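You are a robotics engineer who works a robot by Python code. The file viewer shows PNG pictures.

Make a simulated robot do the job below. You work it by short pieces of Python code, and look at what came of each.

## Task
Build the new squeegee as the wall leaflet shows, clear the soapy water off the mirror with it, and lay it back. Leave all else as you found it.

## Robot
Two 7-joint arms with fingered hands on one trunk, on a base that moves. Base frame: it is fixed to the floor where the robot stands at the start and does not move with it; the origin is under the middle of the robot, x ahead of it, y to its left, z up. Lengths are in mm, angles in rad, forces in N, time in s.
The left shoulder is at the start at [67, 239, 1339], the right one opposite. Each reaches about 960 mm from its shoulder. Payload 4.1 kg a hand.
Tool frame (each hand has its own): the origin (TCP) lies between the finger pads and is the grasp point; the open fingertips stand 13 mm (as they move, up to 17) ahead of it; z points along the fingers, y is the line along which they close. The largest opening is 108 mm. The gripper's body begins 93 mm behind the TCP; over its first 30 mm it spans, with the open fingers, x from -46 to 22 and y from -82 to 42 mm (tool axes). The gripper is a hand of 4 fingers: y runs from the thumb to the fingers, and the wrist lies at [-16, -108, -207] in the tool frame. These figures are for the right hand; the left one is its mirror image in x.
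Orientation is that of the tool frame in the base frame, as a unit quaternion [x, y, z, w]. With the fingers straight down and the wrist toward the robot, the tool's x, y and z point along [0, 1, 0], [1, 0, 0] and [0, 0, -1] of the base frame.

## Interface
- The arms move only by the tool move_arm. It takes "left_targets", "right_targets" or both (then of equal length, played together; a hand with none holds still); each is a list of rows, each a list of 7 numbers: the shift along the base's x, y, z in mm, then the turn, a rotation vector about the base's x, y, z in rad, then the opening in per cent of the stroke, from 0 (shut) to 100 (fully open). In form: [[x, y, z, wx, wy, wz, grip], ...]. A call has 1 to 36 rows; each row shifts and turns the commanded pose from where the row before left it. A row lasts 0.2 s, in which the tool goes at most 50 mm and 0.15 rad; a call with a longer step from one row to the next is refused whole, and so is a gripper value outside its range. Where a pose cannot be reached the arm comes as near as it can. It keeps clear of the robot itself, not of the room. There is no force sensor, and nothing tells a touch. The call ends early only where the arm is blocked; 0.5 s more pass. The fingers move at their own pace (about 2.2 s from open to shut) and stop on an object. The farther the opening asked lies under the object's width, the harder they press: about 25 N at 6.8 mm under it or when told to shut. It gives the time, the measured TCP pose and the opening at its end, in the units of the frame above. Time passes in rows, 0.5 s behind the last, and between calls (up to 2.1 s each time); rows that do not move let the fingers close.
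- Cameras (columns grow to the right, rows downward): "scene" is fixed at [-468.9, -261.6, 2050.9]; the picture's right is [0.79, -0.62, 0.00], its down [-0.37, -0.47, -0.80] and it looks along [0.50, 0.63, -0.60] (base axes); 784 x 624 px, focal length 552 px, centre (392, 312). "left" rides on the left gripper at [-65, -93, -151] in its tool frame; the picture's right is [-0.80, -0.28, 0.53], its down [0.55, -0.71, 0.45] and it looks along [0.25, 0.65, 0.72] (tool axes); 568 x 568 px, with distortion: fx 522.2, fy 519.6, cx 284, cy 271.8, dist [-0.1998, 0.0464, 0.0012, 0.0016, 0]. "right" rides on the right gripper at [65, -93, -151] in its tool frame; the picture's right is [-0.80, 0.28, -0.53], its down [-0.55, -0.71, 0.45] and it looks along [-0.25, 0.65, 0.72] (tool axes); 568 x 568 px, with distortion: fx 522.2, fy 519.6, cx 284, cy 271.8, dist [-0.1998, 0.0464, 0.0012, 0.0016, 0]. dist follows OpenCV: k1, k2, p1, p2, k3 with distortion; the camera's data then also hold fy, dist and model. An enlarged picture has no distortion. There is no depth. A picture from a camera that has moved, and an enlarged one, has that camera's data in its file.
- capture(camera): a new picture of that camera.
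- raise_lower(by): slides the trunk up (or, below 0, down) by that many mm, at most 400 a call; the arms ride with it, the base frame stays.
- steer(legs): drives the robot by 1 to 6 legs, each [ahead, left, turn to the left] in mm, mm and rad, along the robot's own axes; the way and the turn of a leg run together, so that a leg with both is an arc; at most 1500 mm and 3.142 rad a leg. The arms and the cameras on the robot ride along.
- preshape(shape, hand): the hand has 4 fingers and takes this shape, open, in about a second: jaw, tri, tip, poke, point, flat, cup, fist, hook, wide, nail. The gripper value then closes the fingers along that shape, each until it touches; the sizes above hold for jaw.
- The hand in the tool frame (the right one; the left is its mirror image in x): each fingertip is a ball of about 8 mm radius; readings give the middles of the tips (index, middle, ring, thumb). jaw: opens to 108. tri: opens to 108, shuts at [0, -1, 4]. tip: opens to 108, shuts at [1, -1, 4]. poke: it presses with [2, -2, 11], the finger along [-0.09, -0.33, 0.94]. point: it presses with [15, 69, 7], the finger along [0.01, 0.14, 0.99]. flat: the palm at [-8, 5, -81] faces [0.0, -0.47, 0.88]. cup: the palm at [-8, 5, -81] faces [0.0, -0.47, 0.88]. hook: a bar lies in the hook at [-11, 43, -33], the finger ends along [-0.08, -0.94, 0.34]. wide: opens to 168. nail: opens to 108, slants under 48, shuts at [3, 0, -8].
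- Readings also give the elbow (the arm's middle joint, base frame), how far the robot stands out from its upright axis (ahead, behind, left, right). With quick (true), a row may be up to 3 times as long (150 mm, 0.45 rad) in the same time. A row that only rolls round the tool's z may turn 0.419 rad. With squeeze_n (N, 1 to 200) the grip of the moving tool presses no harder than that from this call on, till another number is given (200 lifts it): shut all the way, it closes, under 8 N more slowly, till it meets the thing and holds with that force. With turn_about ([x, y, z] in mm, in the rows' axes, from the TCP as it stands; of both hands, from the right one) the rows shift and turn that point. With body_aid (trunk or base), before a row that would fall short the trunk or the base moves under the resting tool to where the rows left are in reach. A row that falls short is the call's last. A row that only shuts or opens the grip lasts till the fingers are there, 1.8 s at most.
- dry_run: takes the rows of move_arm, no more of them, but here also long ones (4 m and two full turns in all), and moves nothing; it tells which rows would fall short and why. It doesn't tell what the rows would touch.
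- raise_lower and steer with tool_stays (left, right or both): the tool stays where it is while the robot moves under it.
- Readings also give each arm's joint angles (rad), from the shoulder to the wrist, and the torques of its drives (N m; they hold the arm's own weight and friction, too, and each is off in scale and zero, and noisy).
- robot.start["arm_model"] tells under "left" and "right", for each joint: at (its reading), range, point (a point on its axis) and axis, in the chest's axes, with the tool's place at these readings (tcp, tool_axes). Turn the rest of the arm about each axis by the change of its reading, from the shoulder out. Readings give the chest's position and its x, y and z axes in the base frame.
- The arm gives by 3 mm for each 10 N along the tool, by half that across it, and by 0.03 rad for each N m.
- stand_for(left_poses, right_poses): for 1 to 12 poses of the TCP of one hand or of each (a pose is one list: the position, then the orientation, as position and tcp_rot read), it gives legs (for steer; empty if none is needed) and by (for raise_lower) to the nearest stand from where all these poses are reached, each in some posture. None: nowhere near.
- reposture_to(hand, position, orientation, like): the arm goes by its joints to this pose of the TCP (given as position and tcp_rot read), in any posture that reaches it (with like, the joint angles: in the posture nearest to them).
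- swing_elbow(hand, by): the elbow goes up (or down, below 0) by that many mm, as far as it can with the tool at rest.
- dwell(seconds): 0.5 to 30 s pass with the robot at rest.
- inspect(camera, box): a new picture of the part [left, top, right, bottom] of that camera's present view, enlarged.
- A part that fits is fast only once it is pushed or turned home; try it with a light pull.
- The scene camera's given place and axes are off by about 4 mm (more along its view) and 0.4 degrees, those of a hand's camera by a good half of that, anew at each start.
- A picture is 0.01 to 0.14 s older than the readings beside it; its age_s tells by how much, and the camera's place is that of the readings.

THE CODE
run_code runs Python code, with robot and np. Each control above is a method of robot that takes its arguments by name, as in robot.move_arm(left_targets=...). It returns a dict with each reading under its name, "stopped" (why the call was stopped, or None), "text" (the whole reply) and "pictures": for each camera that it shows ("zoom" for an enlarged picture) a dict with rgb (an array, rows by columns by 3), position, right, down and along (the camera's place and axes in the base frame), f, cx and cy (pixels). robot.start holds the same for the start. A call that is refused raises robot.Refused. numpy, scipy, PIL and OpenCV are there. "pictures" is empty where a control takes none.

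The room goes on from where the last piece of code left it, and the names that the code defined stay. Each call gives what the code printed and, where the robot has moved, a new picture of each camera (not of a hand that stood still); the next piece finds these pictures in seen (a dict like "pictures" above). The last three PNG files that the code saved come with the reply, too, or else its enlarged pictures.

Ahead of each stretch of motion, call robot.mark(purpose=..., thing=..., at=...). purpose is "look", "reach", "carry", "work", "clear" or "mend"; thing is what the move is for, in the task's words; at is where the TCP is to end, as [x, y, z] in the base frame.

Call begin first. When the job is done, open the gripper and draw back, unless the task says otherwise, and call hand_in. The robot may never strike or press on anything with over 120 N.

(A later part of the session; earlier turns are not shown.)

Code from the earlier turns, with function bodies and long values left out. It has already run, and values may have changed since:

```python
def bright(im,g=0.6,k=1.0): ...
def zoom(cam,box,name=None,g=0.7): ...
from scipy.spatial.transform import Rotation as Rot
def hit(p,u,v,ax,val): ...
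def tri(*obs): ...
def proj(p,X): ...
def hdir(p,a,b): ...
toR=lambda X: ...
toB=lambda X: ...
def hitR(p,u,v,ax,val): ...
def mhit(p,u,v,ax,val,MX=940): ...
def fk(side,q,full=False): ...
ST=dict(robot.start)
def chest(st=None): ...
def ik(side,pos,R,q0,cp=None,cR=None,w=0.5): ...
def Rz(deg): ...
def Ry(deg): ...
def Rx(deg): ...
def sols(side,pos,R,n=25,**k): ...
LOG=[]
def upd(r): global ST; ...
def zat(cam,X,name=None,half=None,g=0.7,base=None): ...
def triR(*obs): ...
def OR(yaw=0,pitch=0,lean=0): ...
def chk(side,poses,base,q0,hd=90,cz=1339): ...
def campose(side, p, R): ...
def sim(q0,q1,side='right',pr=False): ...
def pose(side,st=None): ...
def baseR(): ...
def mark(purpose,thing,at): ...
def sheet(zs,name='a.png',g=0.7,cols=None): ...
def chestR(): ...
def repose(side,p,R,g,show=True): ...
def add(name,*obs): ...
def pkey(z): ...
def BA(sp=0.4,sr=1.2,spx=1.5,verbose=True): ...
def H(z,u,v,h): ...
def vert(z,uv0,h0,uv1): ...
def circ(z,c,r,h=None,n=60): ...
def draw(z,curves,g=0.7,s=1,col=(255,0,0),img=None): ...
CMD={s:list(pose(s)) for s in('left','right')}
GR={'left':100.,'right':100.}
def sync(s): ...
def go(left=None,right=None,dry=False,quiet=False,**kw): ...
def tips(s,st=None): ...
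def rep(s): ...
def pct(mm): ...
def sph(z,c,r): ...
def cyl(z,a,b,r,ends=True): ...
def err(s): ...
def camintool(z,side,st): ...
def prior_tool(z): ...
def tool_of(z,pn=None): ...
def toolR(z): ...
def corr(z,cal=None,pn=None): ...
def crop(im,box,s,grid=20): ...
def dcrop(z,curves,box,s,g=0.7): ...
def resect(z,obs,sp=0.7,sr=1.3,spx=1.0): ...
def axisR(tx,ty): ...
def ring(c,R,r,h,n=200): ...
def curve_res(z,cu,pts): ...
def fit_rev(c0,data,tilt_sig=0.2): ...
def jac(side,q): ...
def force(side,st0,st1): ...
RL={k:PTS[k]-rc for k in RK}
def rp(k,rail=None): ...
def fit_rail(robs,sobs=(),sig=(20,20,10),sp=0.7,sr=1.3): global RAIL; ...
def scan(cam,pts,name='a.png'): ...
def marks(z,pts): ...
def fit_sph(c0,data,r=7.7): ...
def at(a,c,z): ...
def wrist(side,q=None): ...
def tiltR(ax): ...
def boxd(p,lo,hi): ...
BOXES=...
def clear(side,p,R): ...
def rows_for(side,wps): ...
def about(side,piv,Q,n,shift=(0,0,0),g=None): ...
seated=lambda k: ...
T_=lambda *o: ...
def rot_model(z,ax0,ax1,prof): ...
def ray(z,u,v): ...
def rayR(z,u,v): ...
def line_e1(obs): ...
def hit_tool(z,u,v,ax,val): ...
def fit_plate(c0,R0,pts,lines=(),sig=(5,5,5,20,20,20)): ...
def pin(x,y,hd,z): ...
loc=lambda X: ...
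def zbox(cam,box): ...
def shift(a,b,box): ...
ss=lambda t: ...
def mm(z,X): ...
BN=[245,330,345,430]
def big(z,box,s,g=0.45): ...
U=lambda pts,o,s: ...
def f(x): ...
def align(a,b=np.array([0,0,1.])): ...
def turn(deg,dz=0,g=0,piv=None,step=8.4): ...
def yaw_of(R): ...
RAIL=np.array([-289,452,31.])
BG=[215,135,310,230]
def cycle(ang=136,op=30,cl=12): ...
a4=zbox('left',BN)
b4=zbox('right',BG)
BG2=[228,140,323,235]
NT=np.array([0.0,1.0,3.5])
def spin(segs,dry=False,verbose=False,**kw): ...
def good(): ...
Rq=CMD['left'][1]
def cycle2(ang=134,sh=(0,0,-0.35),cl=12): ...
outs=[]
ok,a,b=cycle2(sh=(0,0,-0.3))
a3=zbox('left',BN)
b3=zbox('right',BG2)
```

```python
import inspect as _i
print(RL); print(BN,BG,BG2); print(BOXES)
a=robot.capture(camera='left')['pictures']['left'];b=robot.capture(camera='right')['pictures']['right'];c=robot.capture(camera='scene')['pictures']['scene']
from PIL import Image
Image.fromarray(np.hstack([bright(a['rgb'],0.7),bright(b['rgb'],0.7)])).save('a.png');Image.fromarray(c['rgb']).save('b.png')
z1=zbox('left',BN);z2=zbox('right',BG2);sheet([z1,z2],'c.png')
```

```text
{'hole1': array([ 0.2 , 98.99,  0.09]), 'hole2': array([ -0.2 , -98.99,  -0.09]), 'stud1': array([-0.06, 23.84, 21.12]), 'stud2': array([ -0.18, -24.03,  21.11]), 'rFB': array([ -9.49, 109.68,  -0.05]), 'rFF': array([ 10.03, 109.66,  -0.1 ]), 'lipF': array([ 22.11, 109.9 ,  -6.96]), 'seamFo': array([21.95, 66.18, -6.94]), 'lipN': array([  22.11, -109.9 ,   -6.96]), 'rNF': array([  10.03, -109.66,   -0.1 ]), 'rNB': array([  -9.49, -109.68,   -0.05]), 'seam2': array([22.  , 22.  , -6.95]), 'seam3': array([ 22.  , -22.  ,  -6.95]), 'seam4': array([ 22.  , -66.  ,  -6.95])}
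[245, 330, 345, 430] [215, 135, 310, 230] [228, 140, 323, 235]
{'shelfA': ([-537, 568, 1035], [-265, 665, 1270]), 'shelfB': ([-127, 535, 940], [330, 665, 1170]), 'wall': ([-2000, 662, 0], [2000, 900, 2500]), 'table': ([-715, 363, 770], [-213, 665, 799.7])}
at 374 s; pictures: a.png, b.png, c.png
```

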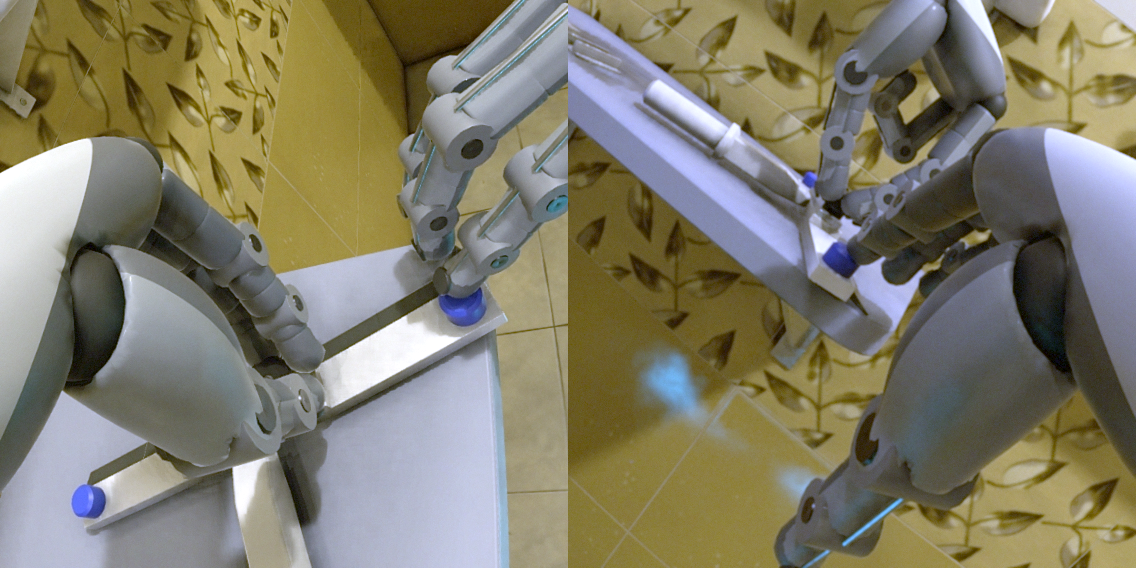

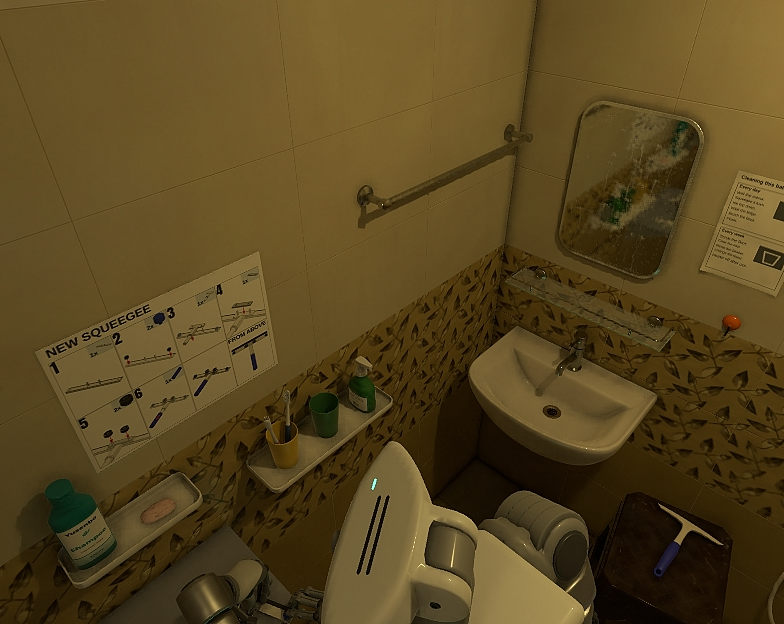

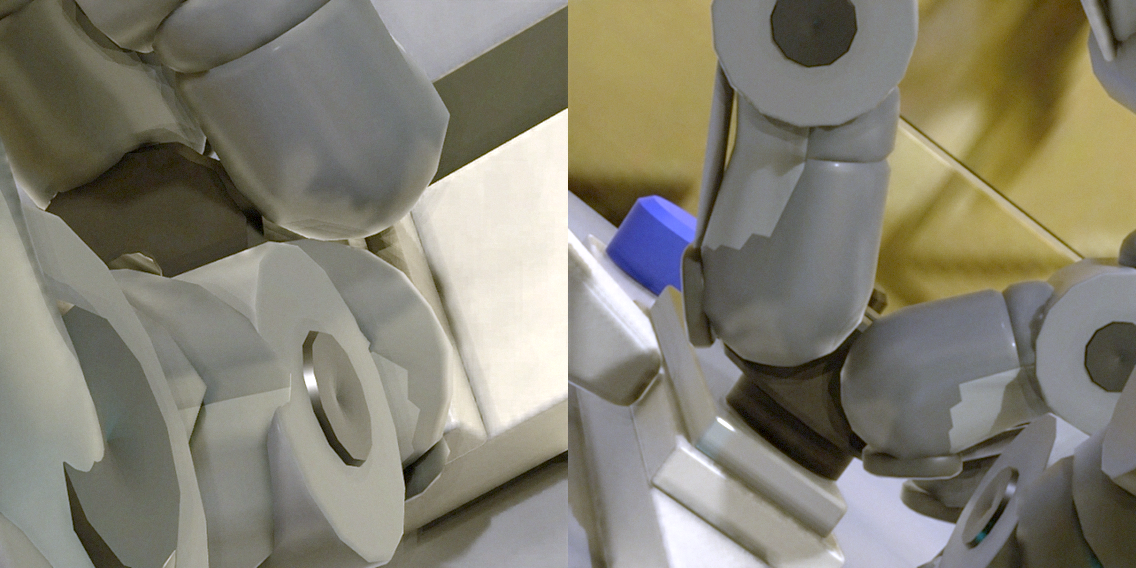

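```python
zN=zbox('left',[420,260,530,370]);zF=zbox('left',[50,440,160,550])
ks=['rFB','rFF','lipF','rNB','rNF','lipN']
sheet([marks(zN,ks),marks(zF,ks)],'a.png')
for z in(zN,zF):
    print({k:proj(corr(z),toB(rp(k))).round() for k in ks})
print(toolR(zN)[0],CMD['left'][0],RAIL)
```

```text
{'rFB': array([-1630.,  1401.]), 'rFF': array([-1629.,  1195.]), 'lipF': array([-1578.,  1089.]), 'rNB': array([489., 260.]), 'rNF': array([350.,  67.]), 'lipN': array([297.,  -3.])}
{'rFB': array([221., 453.]), 'rFF': array([222., 271.]), 'lipF': array([267., 177.]), 'rNB': array([2096., -556.]), 'rNF': array([1973., -727.]), 'lipN': array([1926., -788.])}
[-278.37  427.52  832.58] [-277.73  430.8   832.17] [-288.81  454.92   23.76]
at 374 s; pictures: a.png
```

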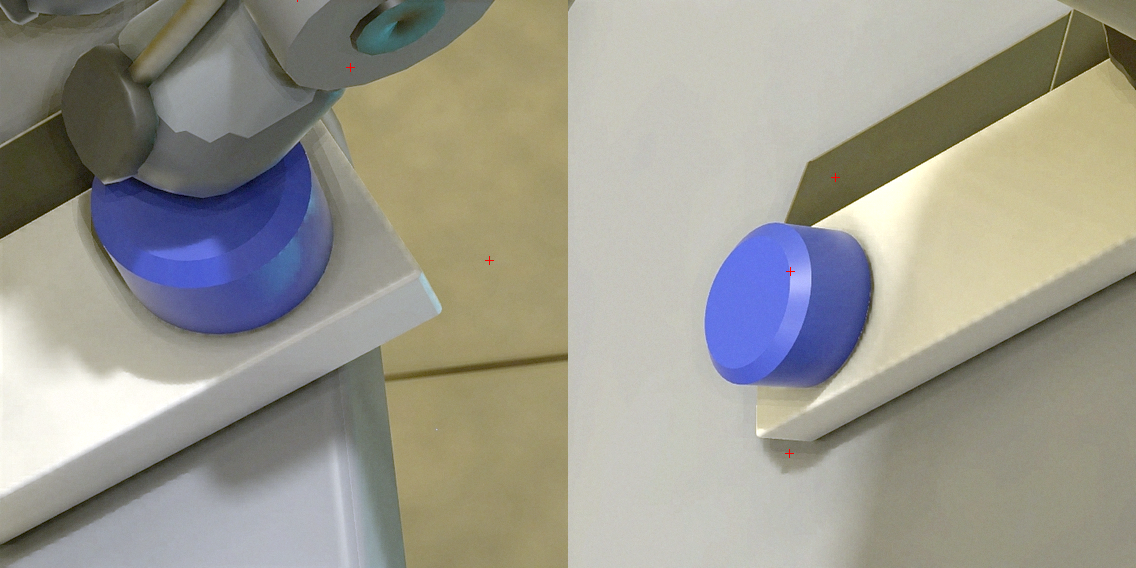

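```python
fit_rail([(zN,'rNB',419,273),(zF,'rFB',190,432),(zF,'lipF',239,161),(zF,'seamFo',503,12)])
print('stud',rp('stud2'),'tool',toolR(zN)[0],'cmd',CMD['left'][0],pose('left')[0],yaw_of(CMD['left'][1]))
R=CMD['left'][1];print('nut in tool',R.T@(rp([0,-24,20])-toolR(zN)[0]))
print(tips('right'),rp([0,-99,8]))
```

```text
left [ 0.   -0.01 -0.4  -0.3   0.04  0.  ]
RAIL [-288.22  459.98   23.2 ] res [-0.1  0.1 -0.8  0.8  0.9 -0.1  0.3 -1. ]
stud [-278.92  437.82  828.77] tool [-278.37  427.52  832.17] cmd [-277.73  430.8   832.17] [-277.9   427.27  832.2 ] -65.00000000000014
nut in tool [9.59 4.04 4.52]
[[-246.45  366.32  822.65]
 [-228.2   374.06  822.9 ]
 [-210.81  377.98  826.9 ]
 [-197.5   279.98  752.27]] [-249.21  368.99  815.65]
at 374 s; pictures: none, as the robot has not moved
```

```python
mark('work','near thumb nut',[-279,437,832])
r=spin([('g',pct(33)),('shift',(-0.5,2.2,0),5),('shift',(-0.5,2.1,0),10),('shift',(-0.3,1.7,0),15),('roll',88,0.32)])
z1=zbox('left',BN);z2=zbox('right',BG2)
zz=zbox('left',[200,290,400,490])
c=rp([0,-24,24.2])
sheet([draw(z1,[ring(c,np.eye(3),11,-1)]),z2],'a.png');sheet([zz],'b.png')
print(yaw_of(CMD['left'][1]),CMD['left'][0],pose('left')[0])
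```

```text
t 377.5 err [-1.8 -2.   1.5] lag mrad 8.8 q6 -1.953 tips [[-8.8, 24.4, 4.3], [8.5, 25.0, 5.2], [2.0, -25.2, 3.1]] R [8.2, 57.9, 3.6] [-3.23, -0.75, -0.47]
53.00000000000034 [-277.32  436.62  832.17] [-279.12  434.63  833.7 ]
at 378 s; pictures: scene, left, a.png, b.png
```

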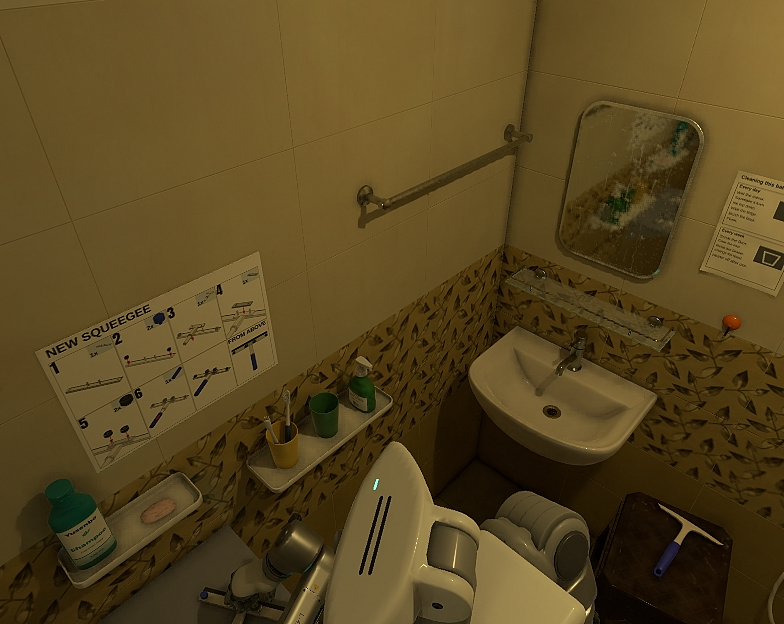

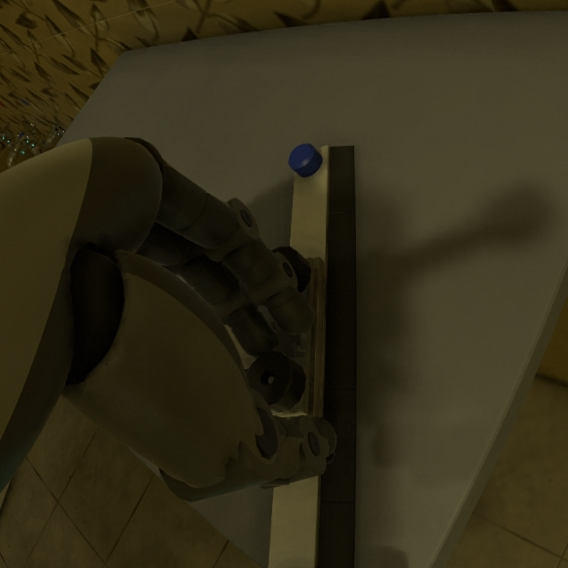

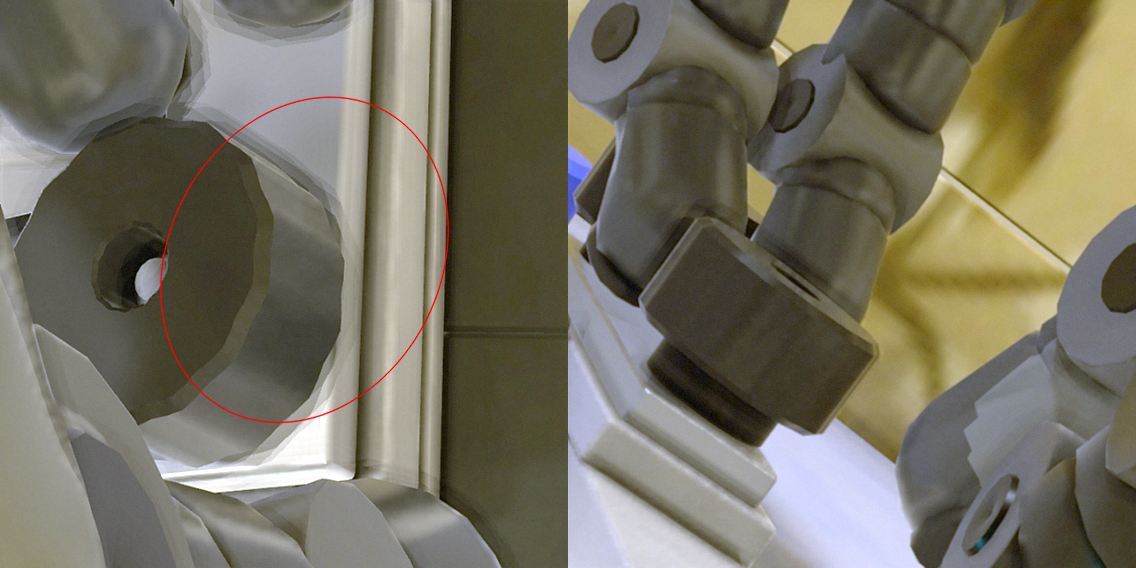

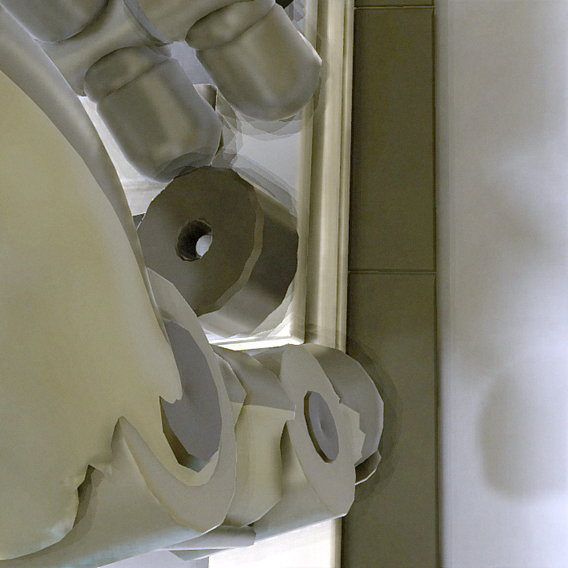

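```python
zF=zbox('left',[270,125,380,235]);zM=zbox('left',[280,430,400,550])
b=robot.capture(camera='right')['pictures']['right']
ks=['rFB','rFF','lipF','seamFo','seam2','seam3','seam4']
sheet([marks(zF,ks),marks(zM,ks)],'a.png');sheet([b],'b.png')
for z in(zF,zM,zz):
    print({k:proj(corr(z),toB(rp(k))).round() for k in ks})
print(ST['right_fingertips'],tips('right'))
```

```text
{'rFB': array([373.,  89.]), 'rFF': array([549.,  39.]), 'lipF': array([691.,  49.]), 'seamFo': array([662., 416.]), 'seam2': array([631., 851.]), 'seam3': array([ 594., 1369.]), 'seam4': array([ 548., 1997.])}
{'rFB': array([  284., -1216.]), 'rFF': array([  430., -1257.]), 'lipF': array([  547., -1249.]), 'seamFo': array([ 523., -946.]), 'seam2': array([ 498., -585.]), 'seam3': array([ 467., -157.]), 'seam4': array([429., 363.])}
{'rFB': array([ 400., -408.]), 'rFF': array([ 495., -435.]), 'lipF': array([ 572., -429.]), 'seamFo': array([ 556., -231.]), 'seam2': array([540.,   4.]), 'seam3': array([519., 284.]), 'seam4': array([495., 623.])}
[[8.2, 57.9, 3.6], [-10.0, 61.1, 4.1], [-27.7, 61.6, -0.4], [-6.2, -60.4, 1.8]] [[-244.04  361.6   824.07]
 [-227.96  370.58  825.64]
 [-210.57  374.55  829.59]
 [-197.18  276.76  754.7 ]]
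at 378 s; pictures: a.png, b.png
```

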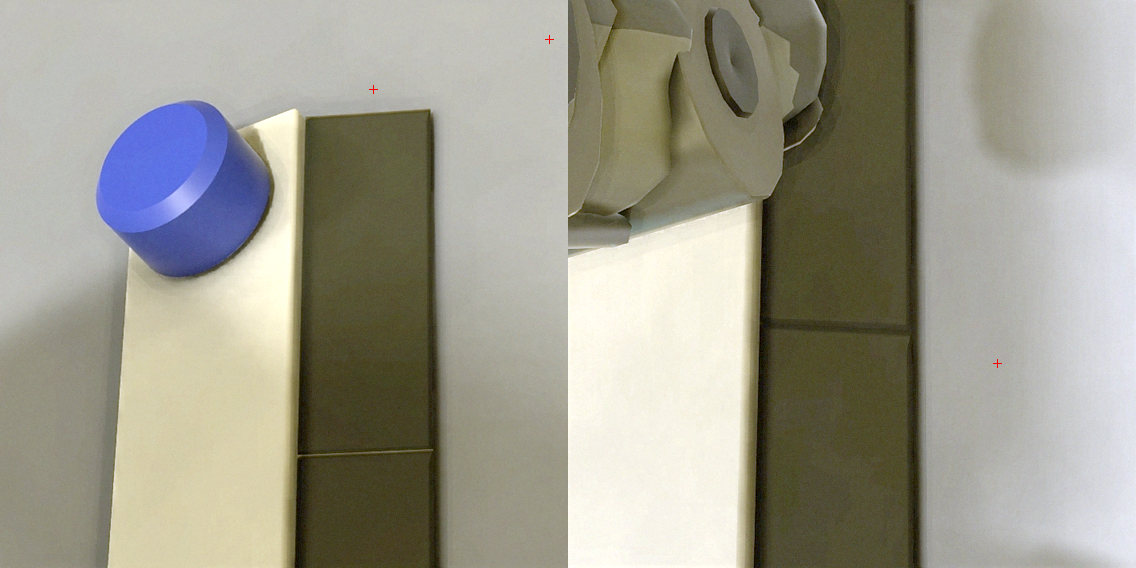

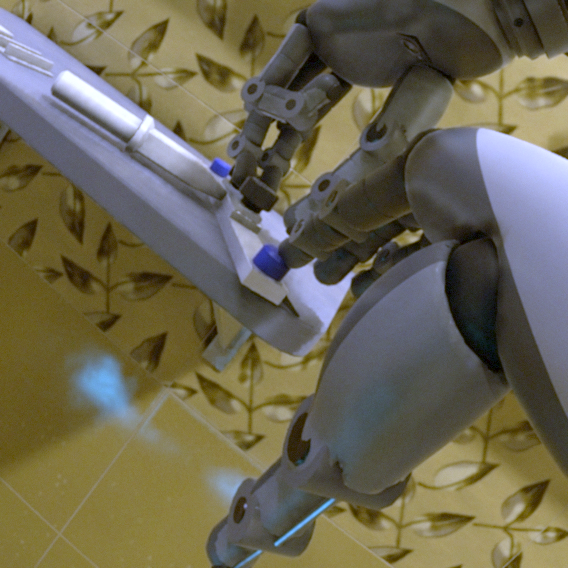

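```python
fit_rail([(zF,'rFF',298,110),(zF,'lipF',431,109),(zF,'seamFo',433,449),(zM,'seam4',341,332),(zz,'seam3',436,272),(zz,'seam2',434,7)])
print('stud',rp('stud2'),'tool',toolR(zF)[0],'cmd',CMD['left'][0],pose('left')[0],yaw_of(CMD['left'][1]))
R=CMD['left'][1];print('nut in tool',R.T@(rp([0,-24,20])-toolR(zF)[0]),'far',R.T@(rp([0,24,20])-toolR(zF)[0]))
print(tips('right'),rp([0,-99,8]),rp([0,-110,0]),rp([-122,0,0]),rp([-70,0,0]))
c=rp([0,-24,24.2])
sheet([draw(z1,[ring(c,np.eye(3),11,-1)]),draw(z2,[ring(c,np.eye(3),11,-1)])],'a.png')
print(force('right',LOG[-1],LOG[-1]))
for l in LOG[-8:]: print(l['clock'],l['right_position'],l['right_fingertips'][0],l['right_joint torques'])
```

```text
left [ 0.01  0.01 -1.23 -0.22 -0.05 -0.01]
RAIL [-301.37  452.63   29.73] res [ 0.1 -0.5  0.7  0.9 -0.7 -0.2  0.5 -0.4 -0.5  1.2 -0.2 -0.1]
stud [-289.61  431.68  828.77] tool [-279.19  435.31  832.58] cmd [-277.32  436.62  832.17] [-279.12  434.63  833.7 ] 53.00000000000034
nut in tool [9.   6.09 4.92] far [-9.96 50.19  4.92]
[[-244.04  361.6   824.07]
 [-227.96  370.58  825.64]
 [-210.57  374.55  829.59]
 [-197.18  276.76  754.7 ]] [-252.27  366.66  815.65] [-246.82  357.11  807.65] [-407.31  392.12  807.65] [-362.16  417.91  807.65]
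[-0. -0. -0.]
332.8 [-265.0, 285.0, 791.2] [9.1, 57.1, 5.6] [-3.46, 0.03, -1.2, 4.31, -0.64, -0.96, -0.09]
340.3 [-264.7, 283.7, 791.9] [8.0, 57.3, 4.4] [-4.21, -0.28, -1.07, 4.2, -0.67, -0.7, -0.12]
346.8 [-264.3, 283.3, 792.3] [8.9, 56.4, 4.7] [-2.78, -0.43, -1.28, 4.28, -0.61, -0.97, -0.07]
353.6 [-264.7, 285.6, 792.5] [8.9, 56.4, 4.7] [-3.08, -0.55, -1.28, 4.07, -0.59, -0.91, -0.08]
360.3 [-264.8, 285.4, 792.0] [7.7, 57.5, 4.0] [-4.0, -0.03, -1.23, 4.38, -0.65, -0.9, -0.07]
367.2 [-264.7, 285.2, 792.0] [7.7, 57.5, 4.0] [-3.34, -0.21, -1.25, 4.28, -0.61, -0.89, -0.06]
374.1 [-265.0, 286.3, 789.7] [9.8, 60.2, 3.6] [-4.74, 0.24, -0.87, 5.01, -0.69, -0.55, -0.07]
377.5 [-264.2, 283.0, 792.3] [8.2, 57.9, 3.6] [-3.23, -0.75, -0.47, 4.26, -0.61, -0.88, -0.08]
at 378 s; pictures: a.png
```

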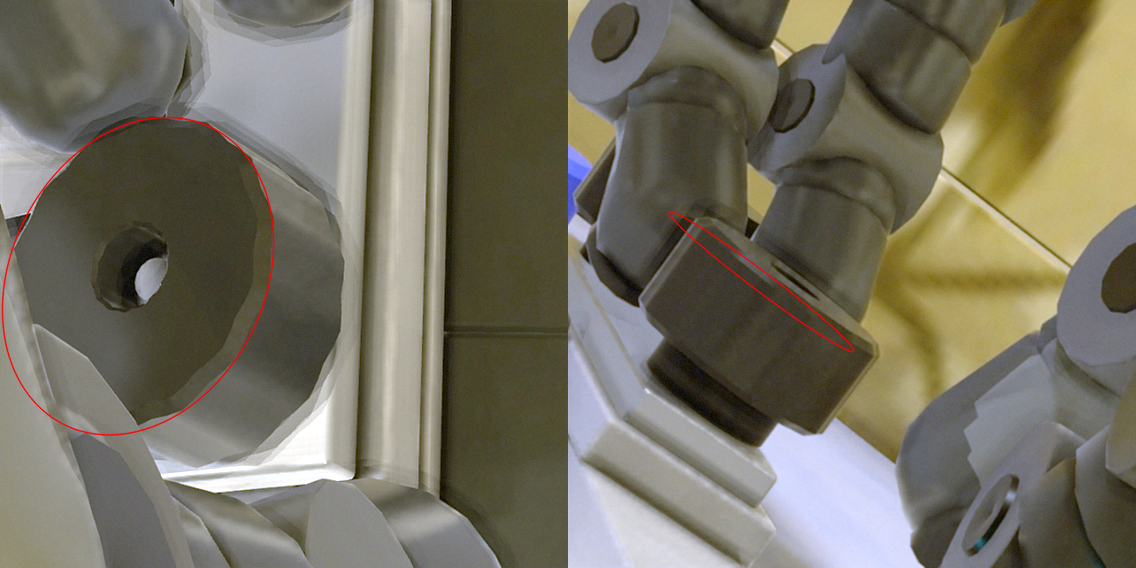

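```python
zp=zbox('right',[230,210,330,310])
c=rp([0,-99,8]);print(T_ if 0 else '')
sheet([draw(zp,[ring(c,np.eye(3),7,0),ring(c,np.eye(3),7.5,-8)]+[[t] for t in tips('right')[:3]]+[[rp(k)] for k in('rNB','rNF','lipN')])],'a.png')
print(CMD['right'][0],pose('right')[0],toolR(zp)[0])
```

```text
[-217.94  320.25  786.55] [-219.47  318.94  792.3 ] [-219.63  320.18  791.8 ]
at 378 s; pictures: a.png
```

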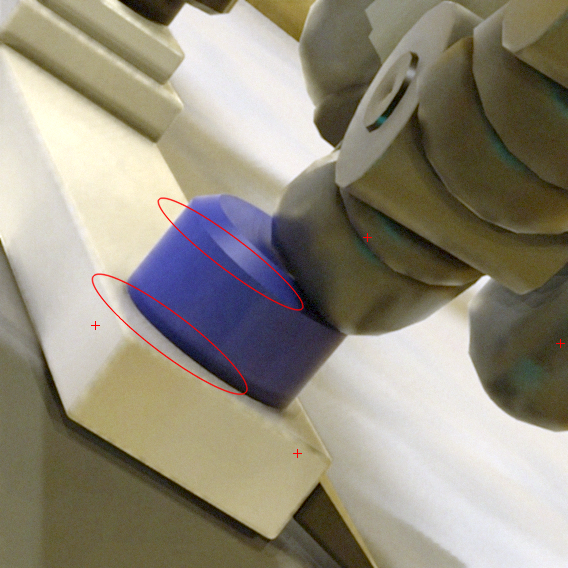

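```python
mark('work','near thumb nut',[-287,432,832])
r=spin([('shift',(-4.6,-2.4,0),0,pct(29)),('shift',(-4.6,-2.4,0),0,pct(29)),('g',pct(12))],squeeze_n=25)
A1=zbox('left',BN);A2=zbox('right',BG2);print(good())
sheet([A1,A2],'a.png')
```

```text
t 379.8 err [ 0.  -0.6  1.2] lag mrad 8.8 q6 -1.962 tips [[-9.3, 13.0, 2.9], [10.8, 13.8, 2.5], [0.9, -14.6, 2.2]] R [9.4, 58.5, 4.5] [-3.52, 0.0, -0.36]
True
at 380 s; pictures: scene, left, a.png
```

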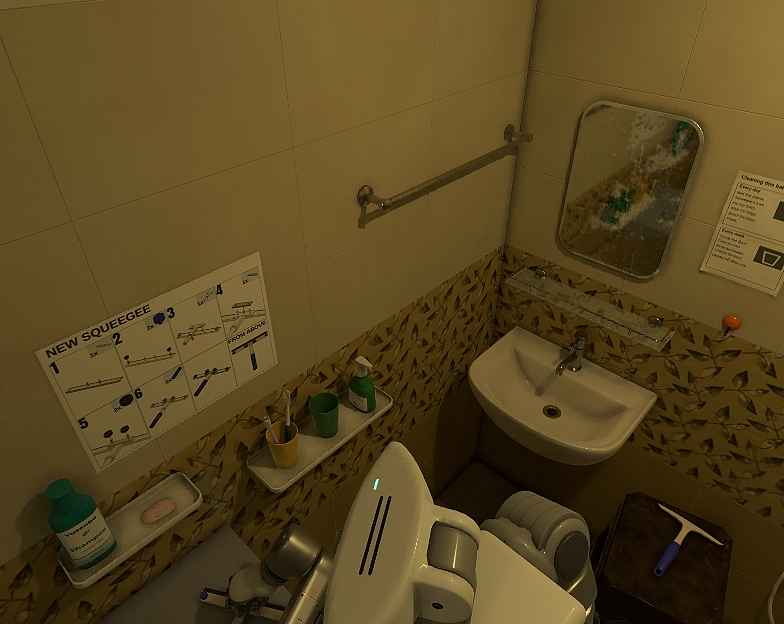

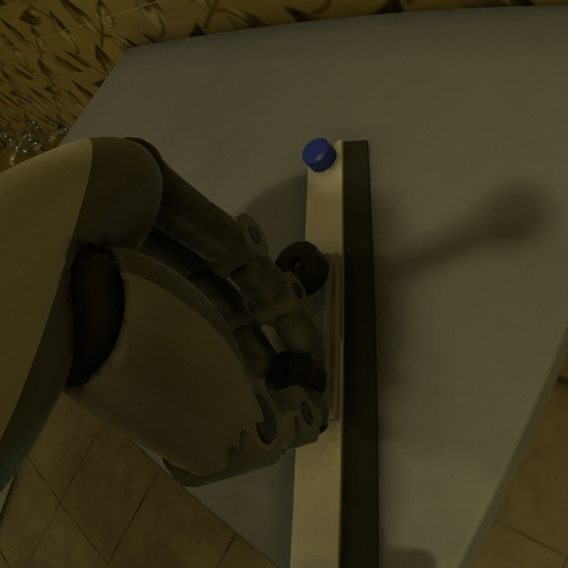

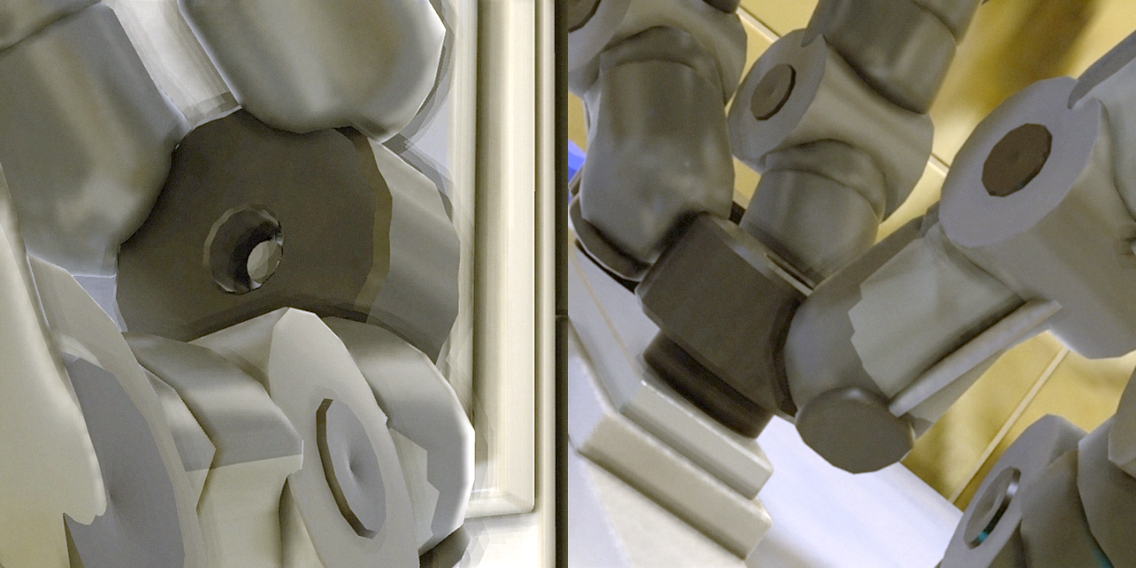

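```python
r=spin([('roll',-64,0.22)])
B1=zbox('left',BN);B2=zbox('right',BG2);print(good())
sheet([big(A1,(100,90,480,380),1.5),big(B1,(100,90,480,380),1.5)],'a.png');sheet([A2,B2],'b.png')
```

```text
t 381.5 err [-1.2 -0.4  0.7] lag mrad 11.6 q6 -1.325 tips [[-9.5, 12.5, 3.1], [9.4, 14.0, 3.2], [0.9, -14.6, 2.2]] R [7.4, 59.6, 4.0] [-4.31, -0.54, -0.53]
True
at 382 s; pictures: scene, left, a.png, b.png
```

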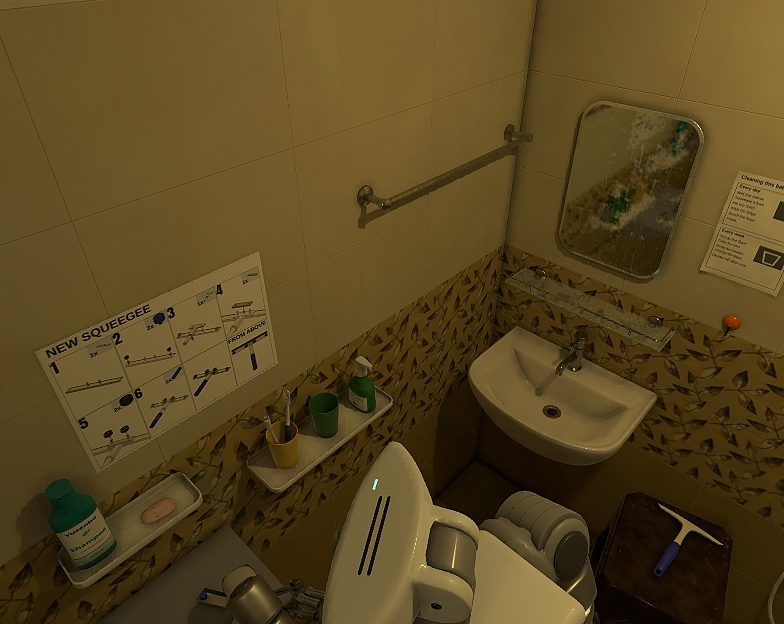

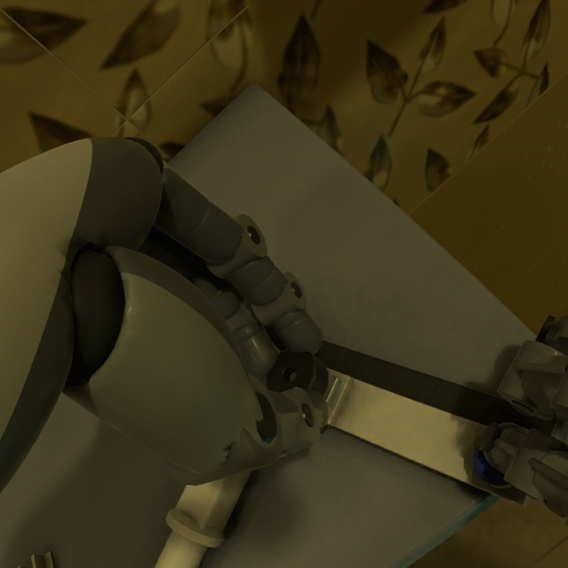

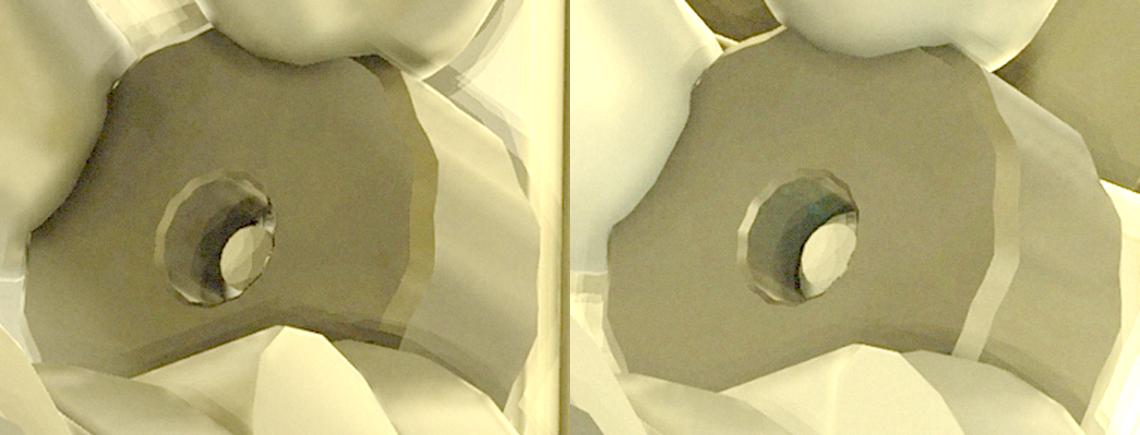

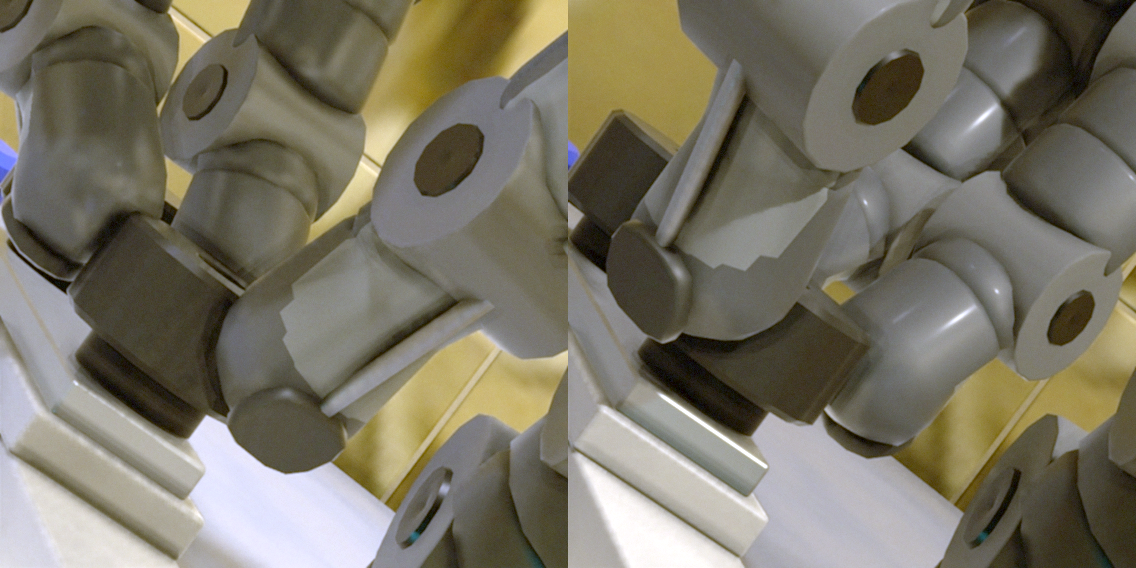

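```python
r=spin([('roll',-60,0.22)])
C1=zbox('left',BN);C2=zbox('right',BG2);print(good())
sheet([big(B1,(100,90,480,380),1.5),big(C1,(100,90,480,380),1.5)],'a.png');sheet([B2,C2],'b.png')
```

```text
t 383.1 err [-0.8 -0.3  1.5] lag mrad 8.6 q6 -0.508 tips [[-8.4, 13.9, 4.2], [10.2, 13.7, 3.6], [0.9, -14.6, 2.2]] R [7.4, 59.6, 4.0] [-3.74, 0.23, -0.74]
True
at 383 s; pictures: scene, left, a.png, b.png
```

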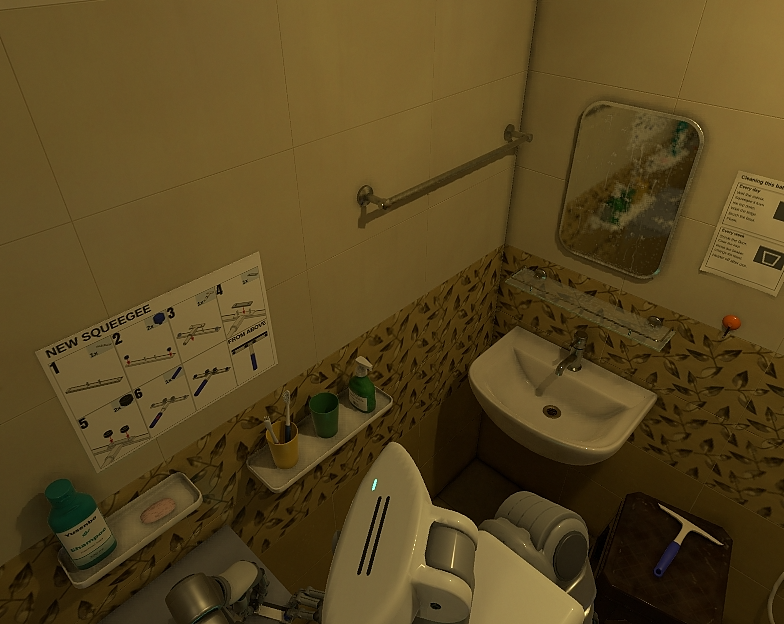

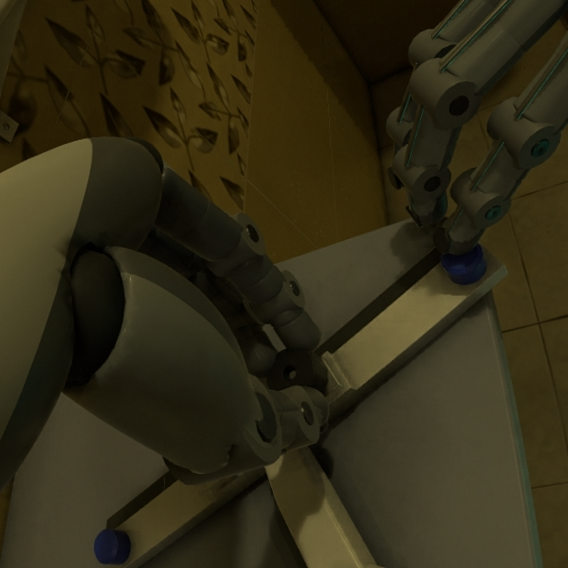

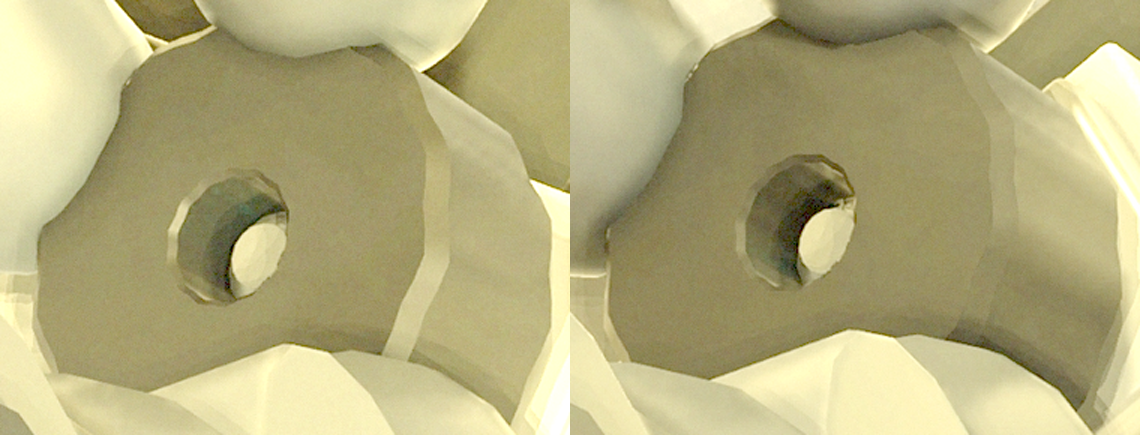

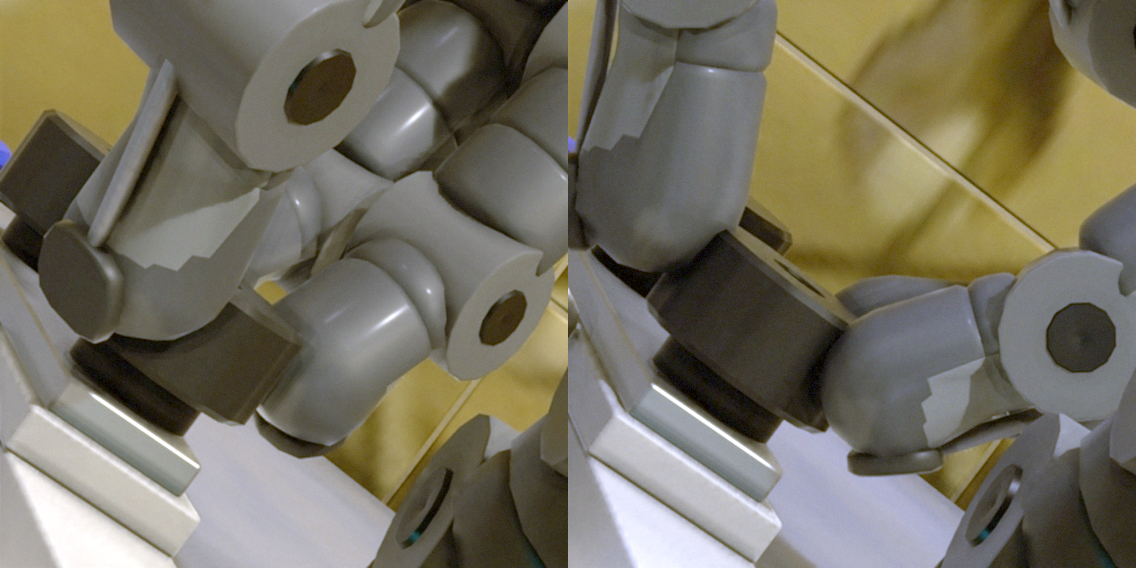

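```python
r=spin([('g',pct(29)),('shift',(0,0,-0.3),8),('roll',114,0.32),('g',pct(12))])
A1=zbox('left',BN);A2=zbox('right',BG2);print(good())
if good():
    r=spin([('roll',-116,0.22)])
    B1=zbox('left',BN);B2=zbox('right',BG2);print(good())
sheet([big(A1,(100,90,480,380),1.5),big(B1,(100,90,480,380),1.5)],'a.png');sheet([A2,B2],'b.png')
```

```text
t 388.3 err [-1.8 -2.6  0.1] lag mrad 8.8 q6 -1.943 tips [[-8.2, 10.2, 2.7], [10.0, 17.8, 4.8], [0.0, -12.0, 3.1]] R [7.4, 59.6, 4.0] [-2.7, 0.09, -0.23]
False
at 388 s; pictures: scene, left, a.png, b.png
```

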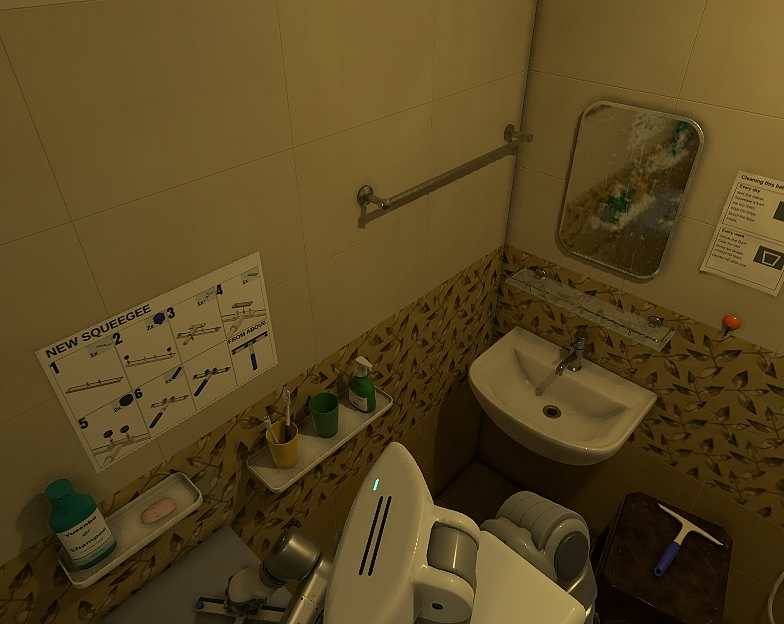

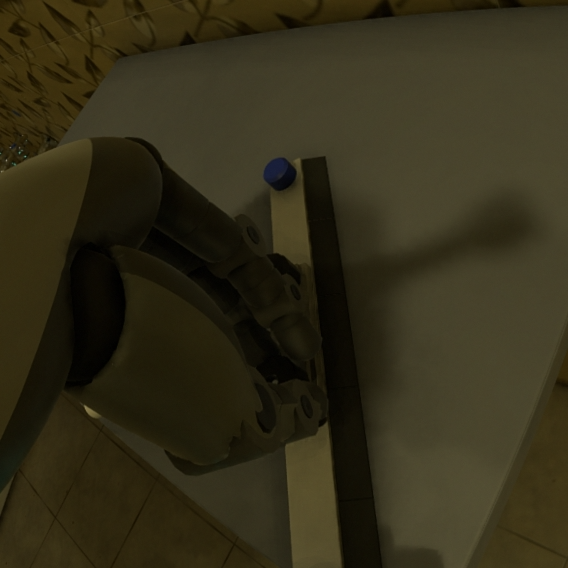

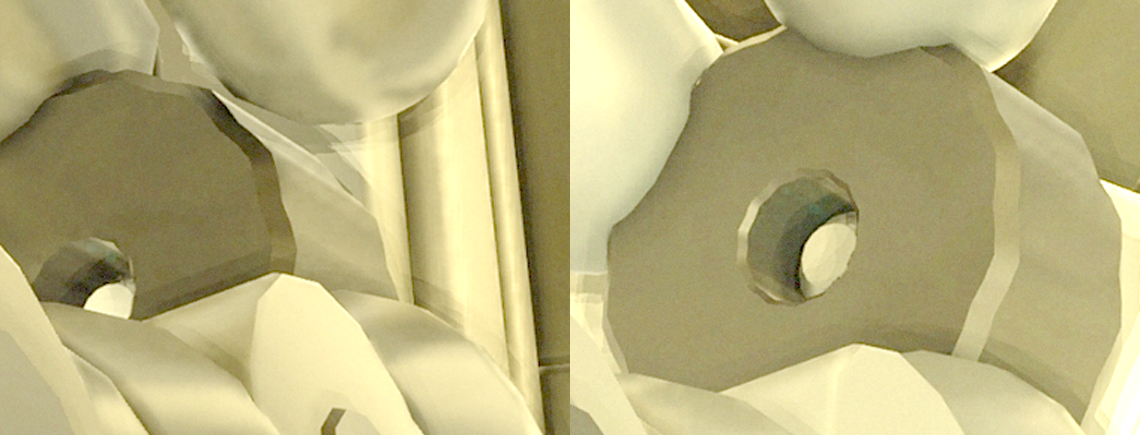

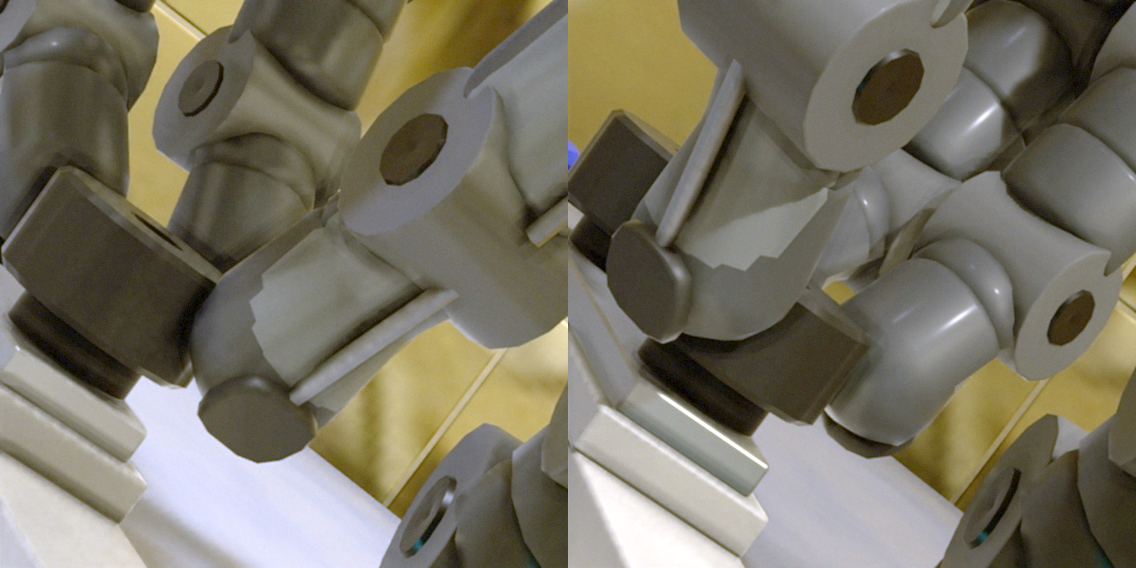

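```python
zF=zbox('left',[240,135,350,245]);zM=zbox('left',[290,370,440,520]);zp=zbox('right',[230,210,330,310])
sheet([zF,zM,zp],'a.png');print(ST['left_fingertips'])
```

```text
[[-8.2, 10.2, 2.7], [10.0, 17.8, 4.8], [26.7, -4.7, -70.7], [0.0, -12.0, 3.1]]
at 388 s; pictures: a.png
```

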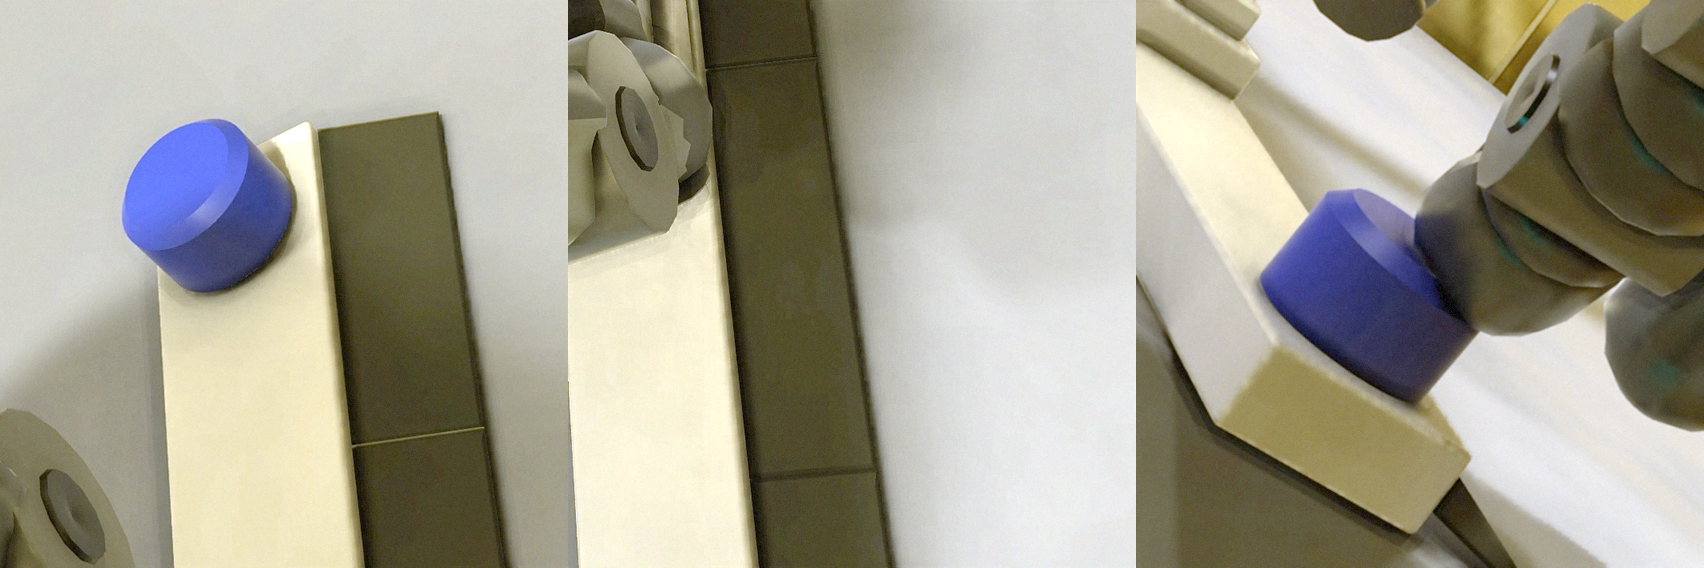

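```python
fit_rail([(zF,'rFF',310,122),(zF,'lipF',439,112),(zF,'seamFo',484,428),(zM,'seam4',875-568,470),(zM,'seam3',815-568,57)])
print('stud',rp('stud2'),'tool',toolR(zF)[0],'cmd',CMD['left'][0],pose('left')[0],yaw_of(CMD['left'][1]))
R=CMD['left'][1];print('nut in tool',R.T@(rp([0,-24,20])-toolR(zF)[0]),'far',R.T@(rp([0,24,20])-toolR(zF)[0]))
print(tips('right'),rp([0,-99,8]),rp([0,-110,0]),rp([-122,0,0]),rp([-70,0,0]))
c=rp([0,-24,24.2])
sheet([draw(A1,[ring(c,np.eye(3),11,-1)]),draw(A2,[ring(c,np.eye(3),11,-1)])],'a.png')
```

```text
left [ 0.01  0.01  0.02  0.09 -0.01 -0.01]
RAIL [-310.19  445.21   35.89] res [-0.2  0.5  0.6  0.  -0.7 -1.3 -0.3 -0.4  0.7  1.6]
stud [-296.24  425.64  828.77] tool [-288.16  429.73  832.46] cmd [-286.54  431.8   831.87] [-288.32  429.23  832.  ] 51.00000000000034
nut in tool [8.09 3.69 4.81] far [-4.42 50.04  4.81]
[[-243.78  363.01  824.66]
 [-227.89  370.21  825.54]
 [-210.5   374.17  829.49]
 [-197.14  276.51  754.42]] [-252.15  365.01  815.65] [-245.7   356.1   807.65] [-409.02  373.68  807.65] [-366.89  404.17  807.65]
at 388 s; pictures: a.png
```

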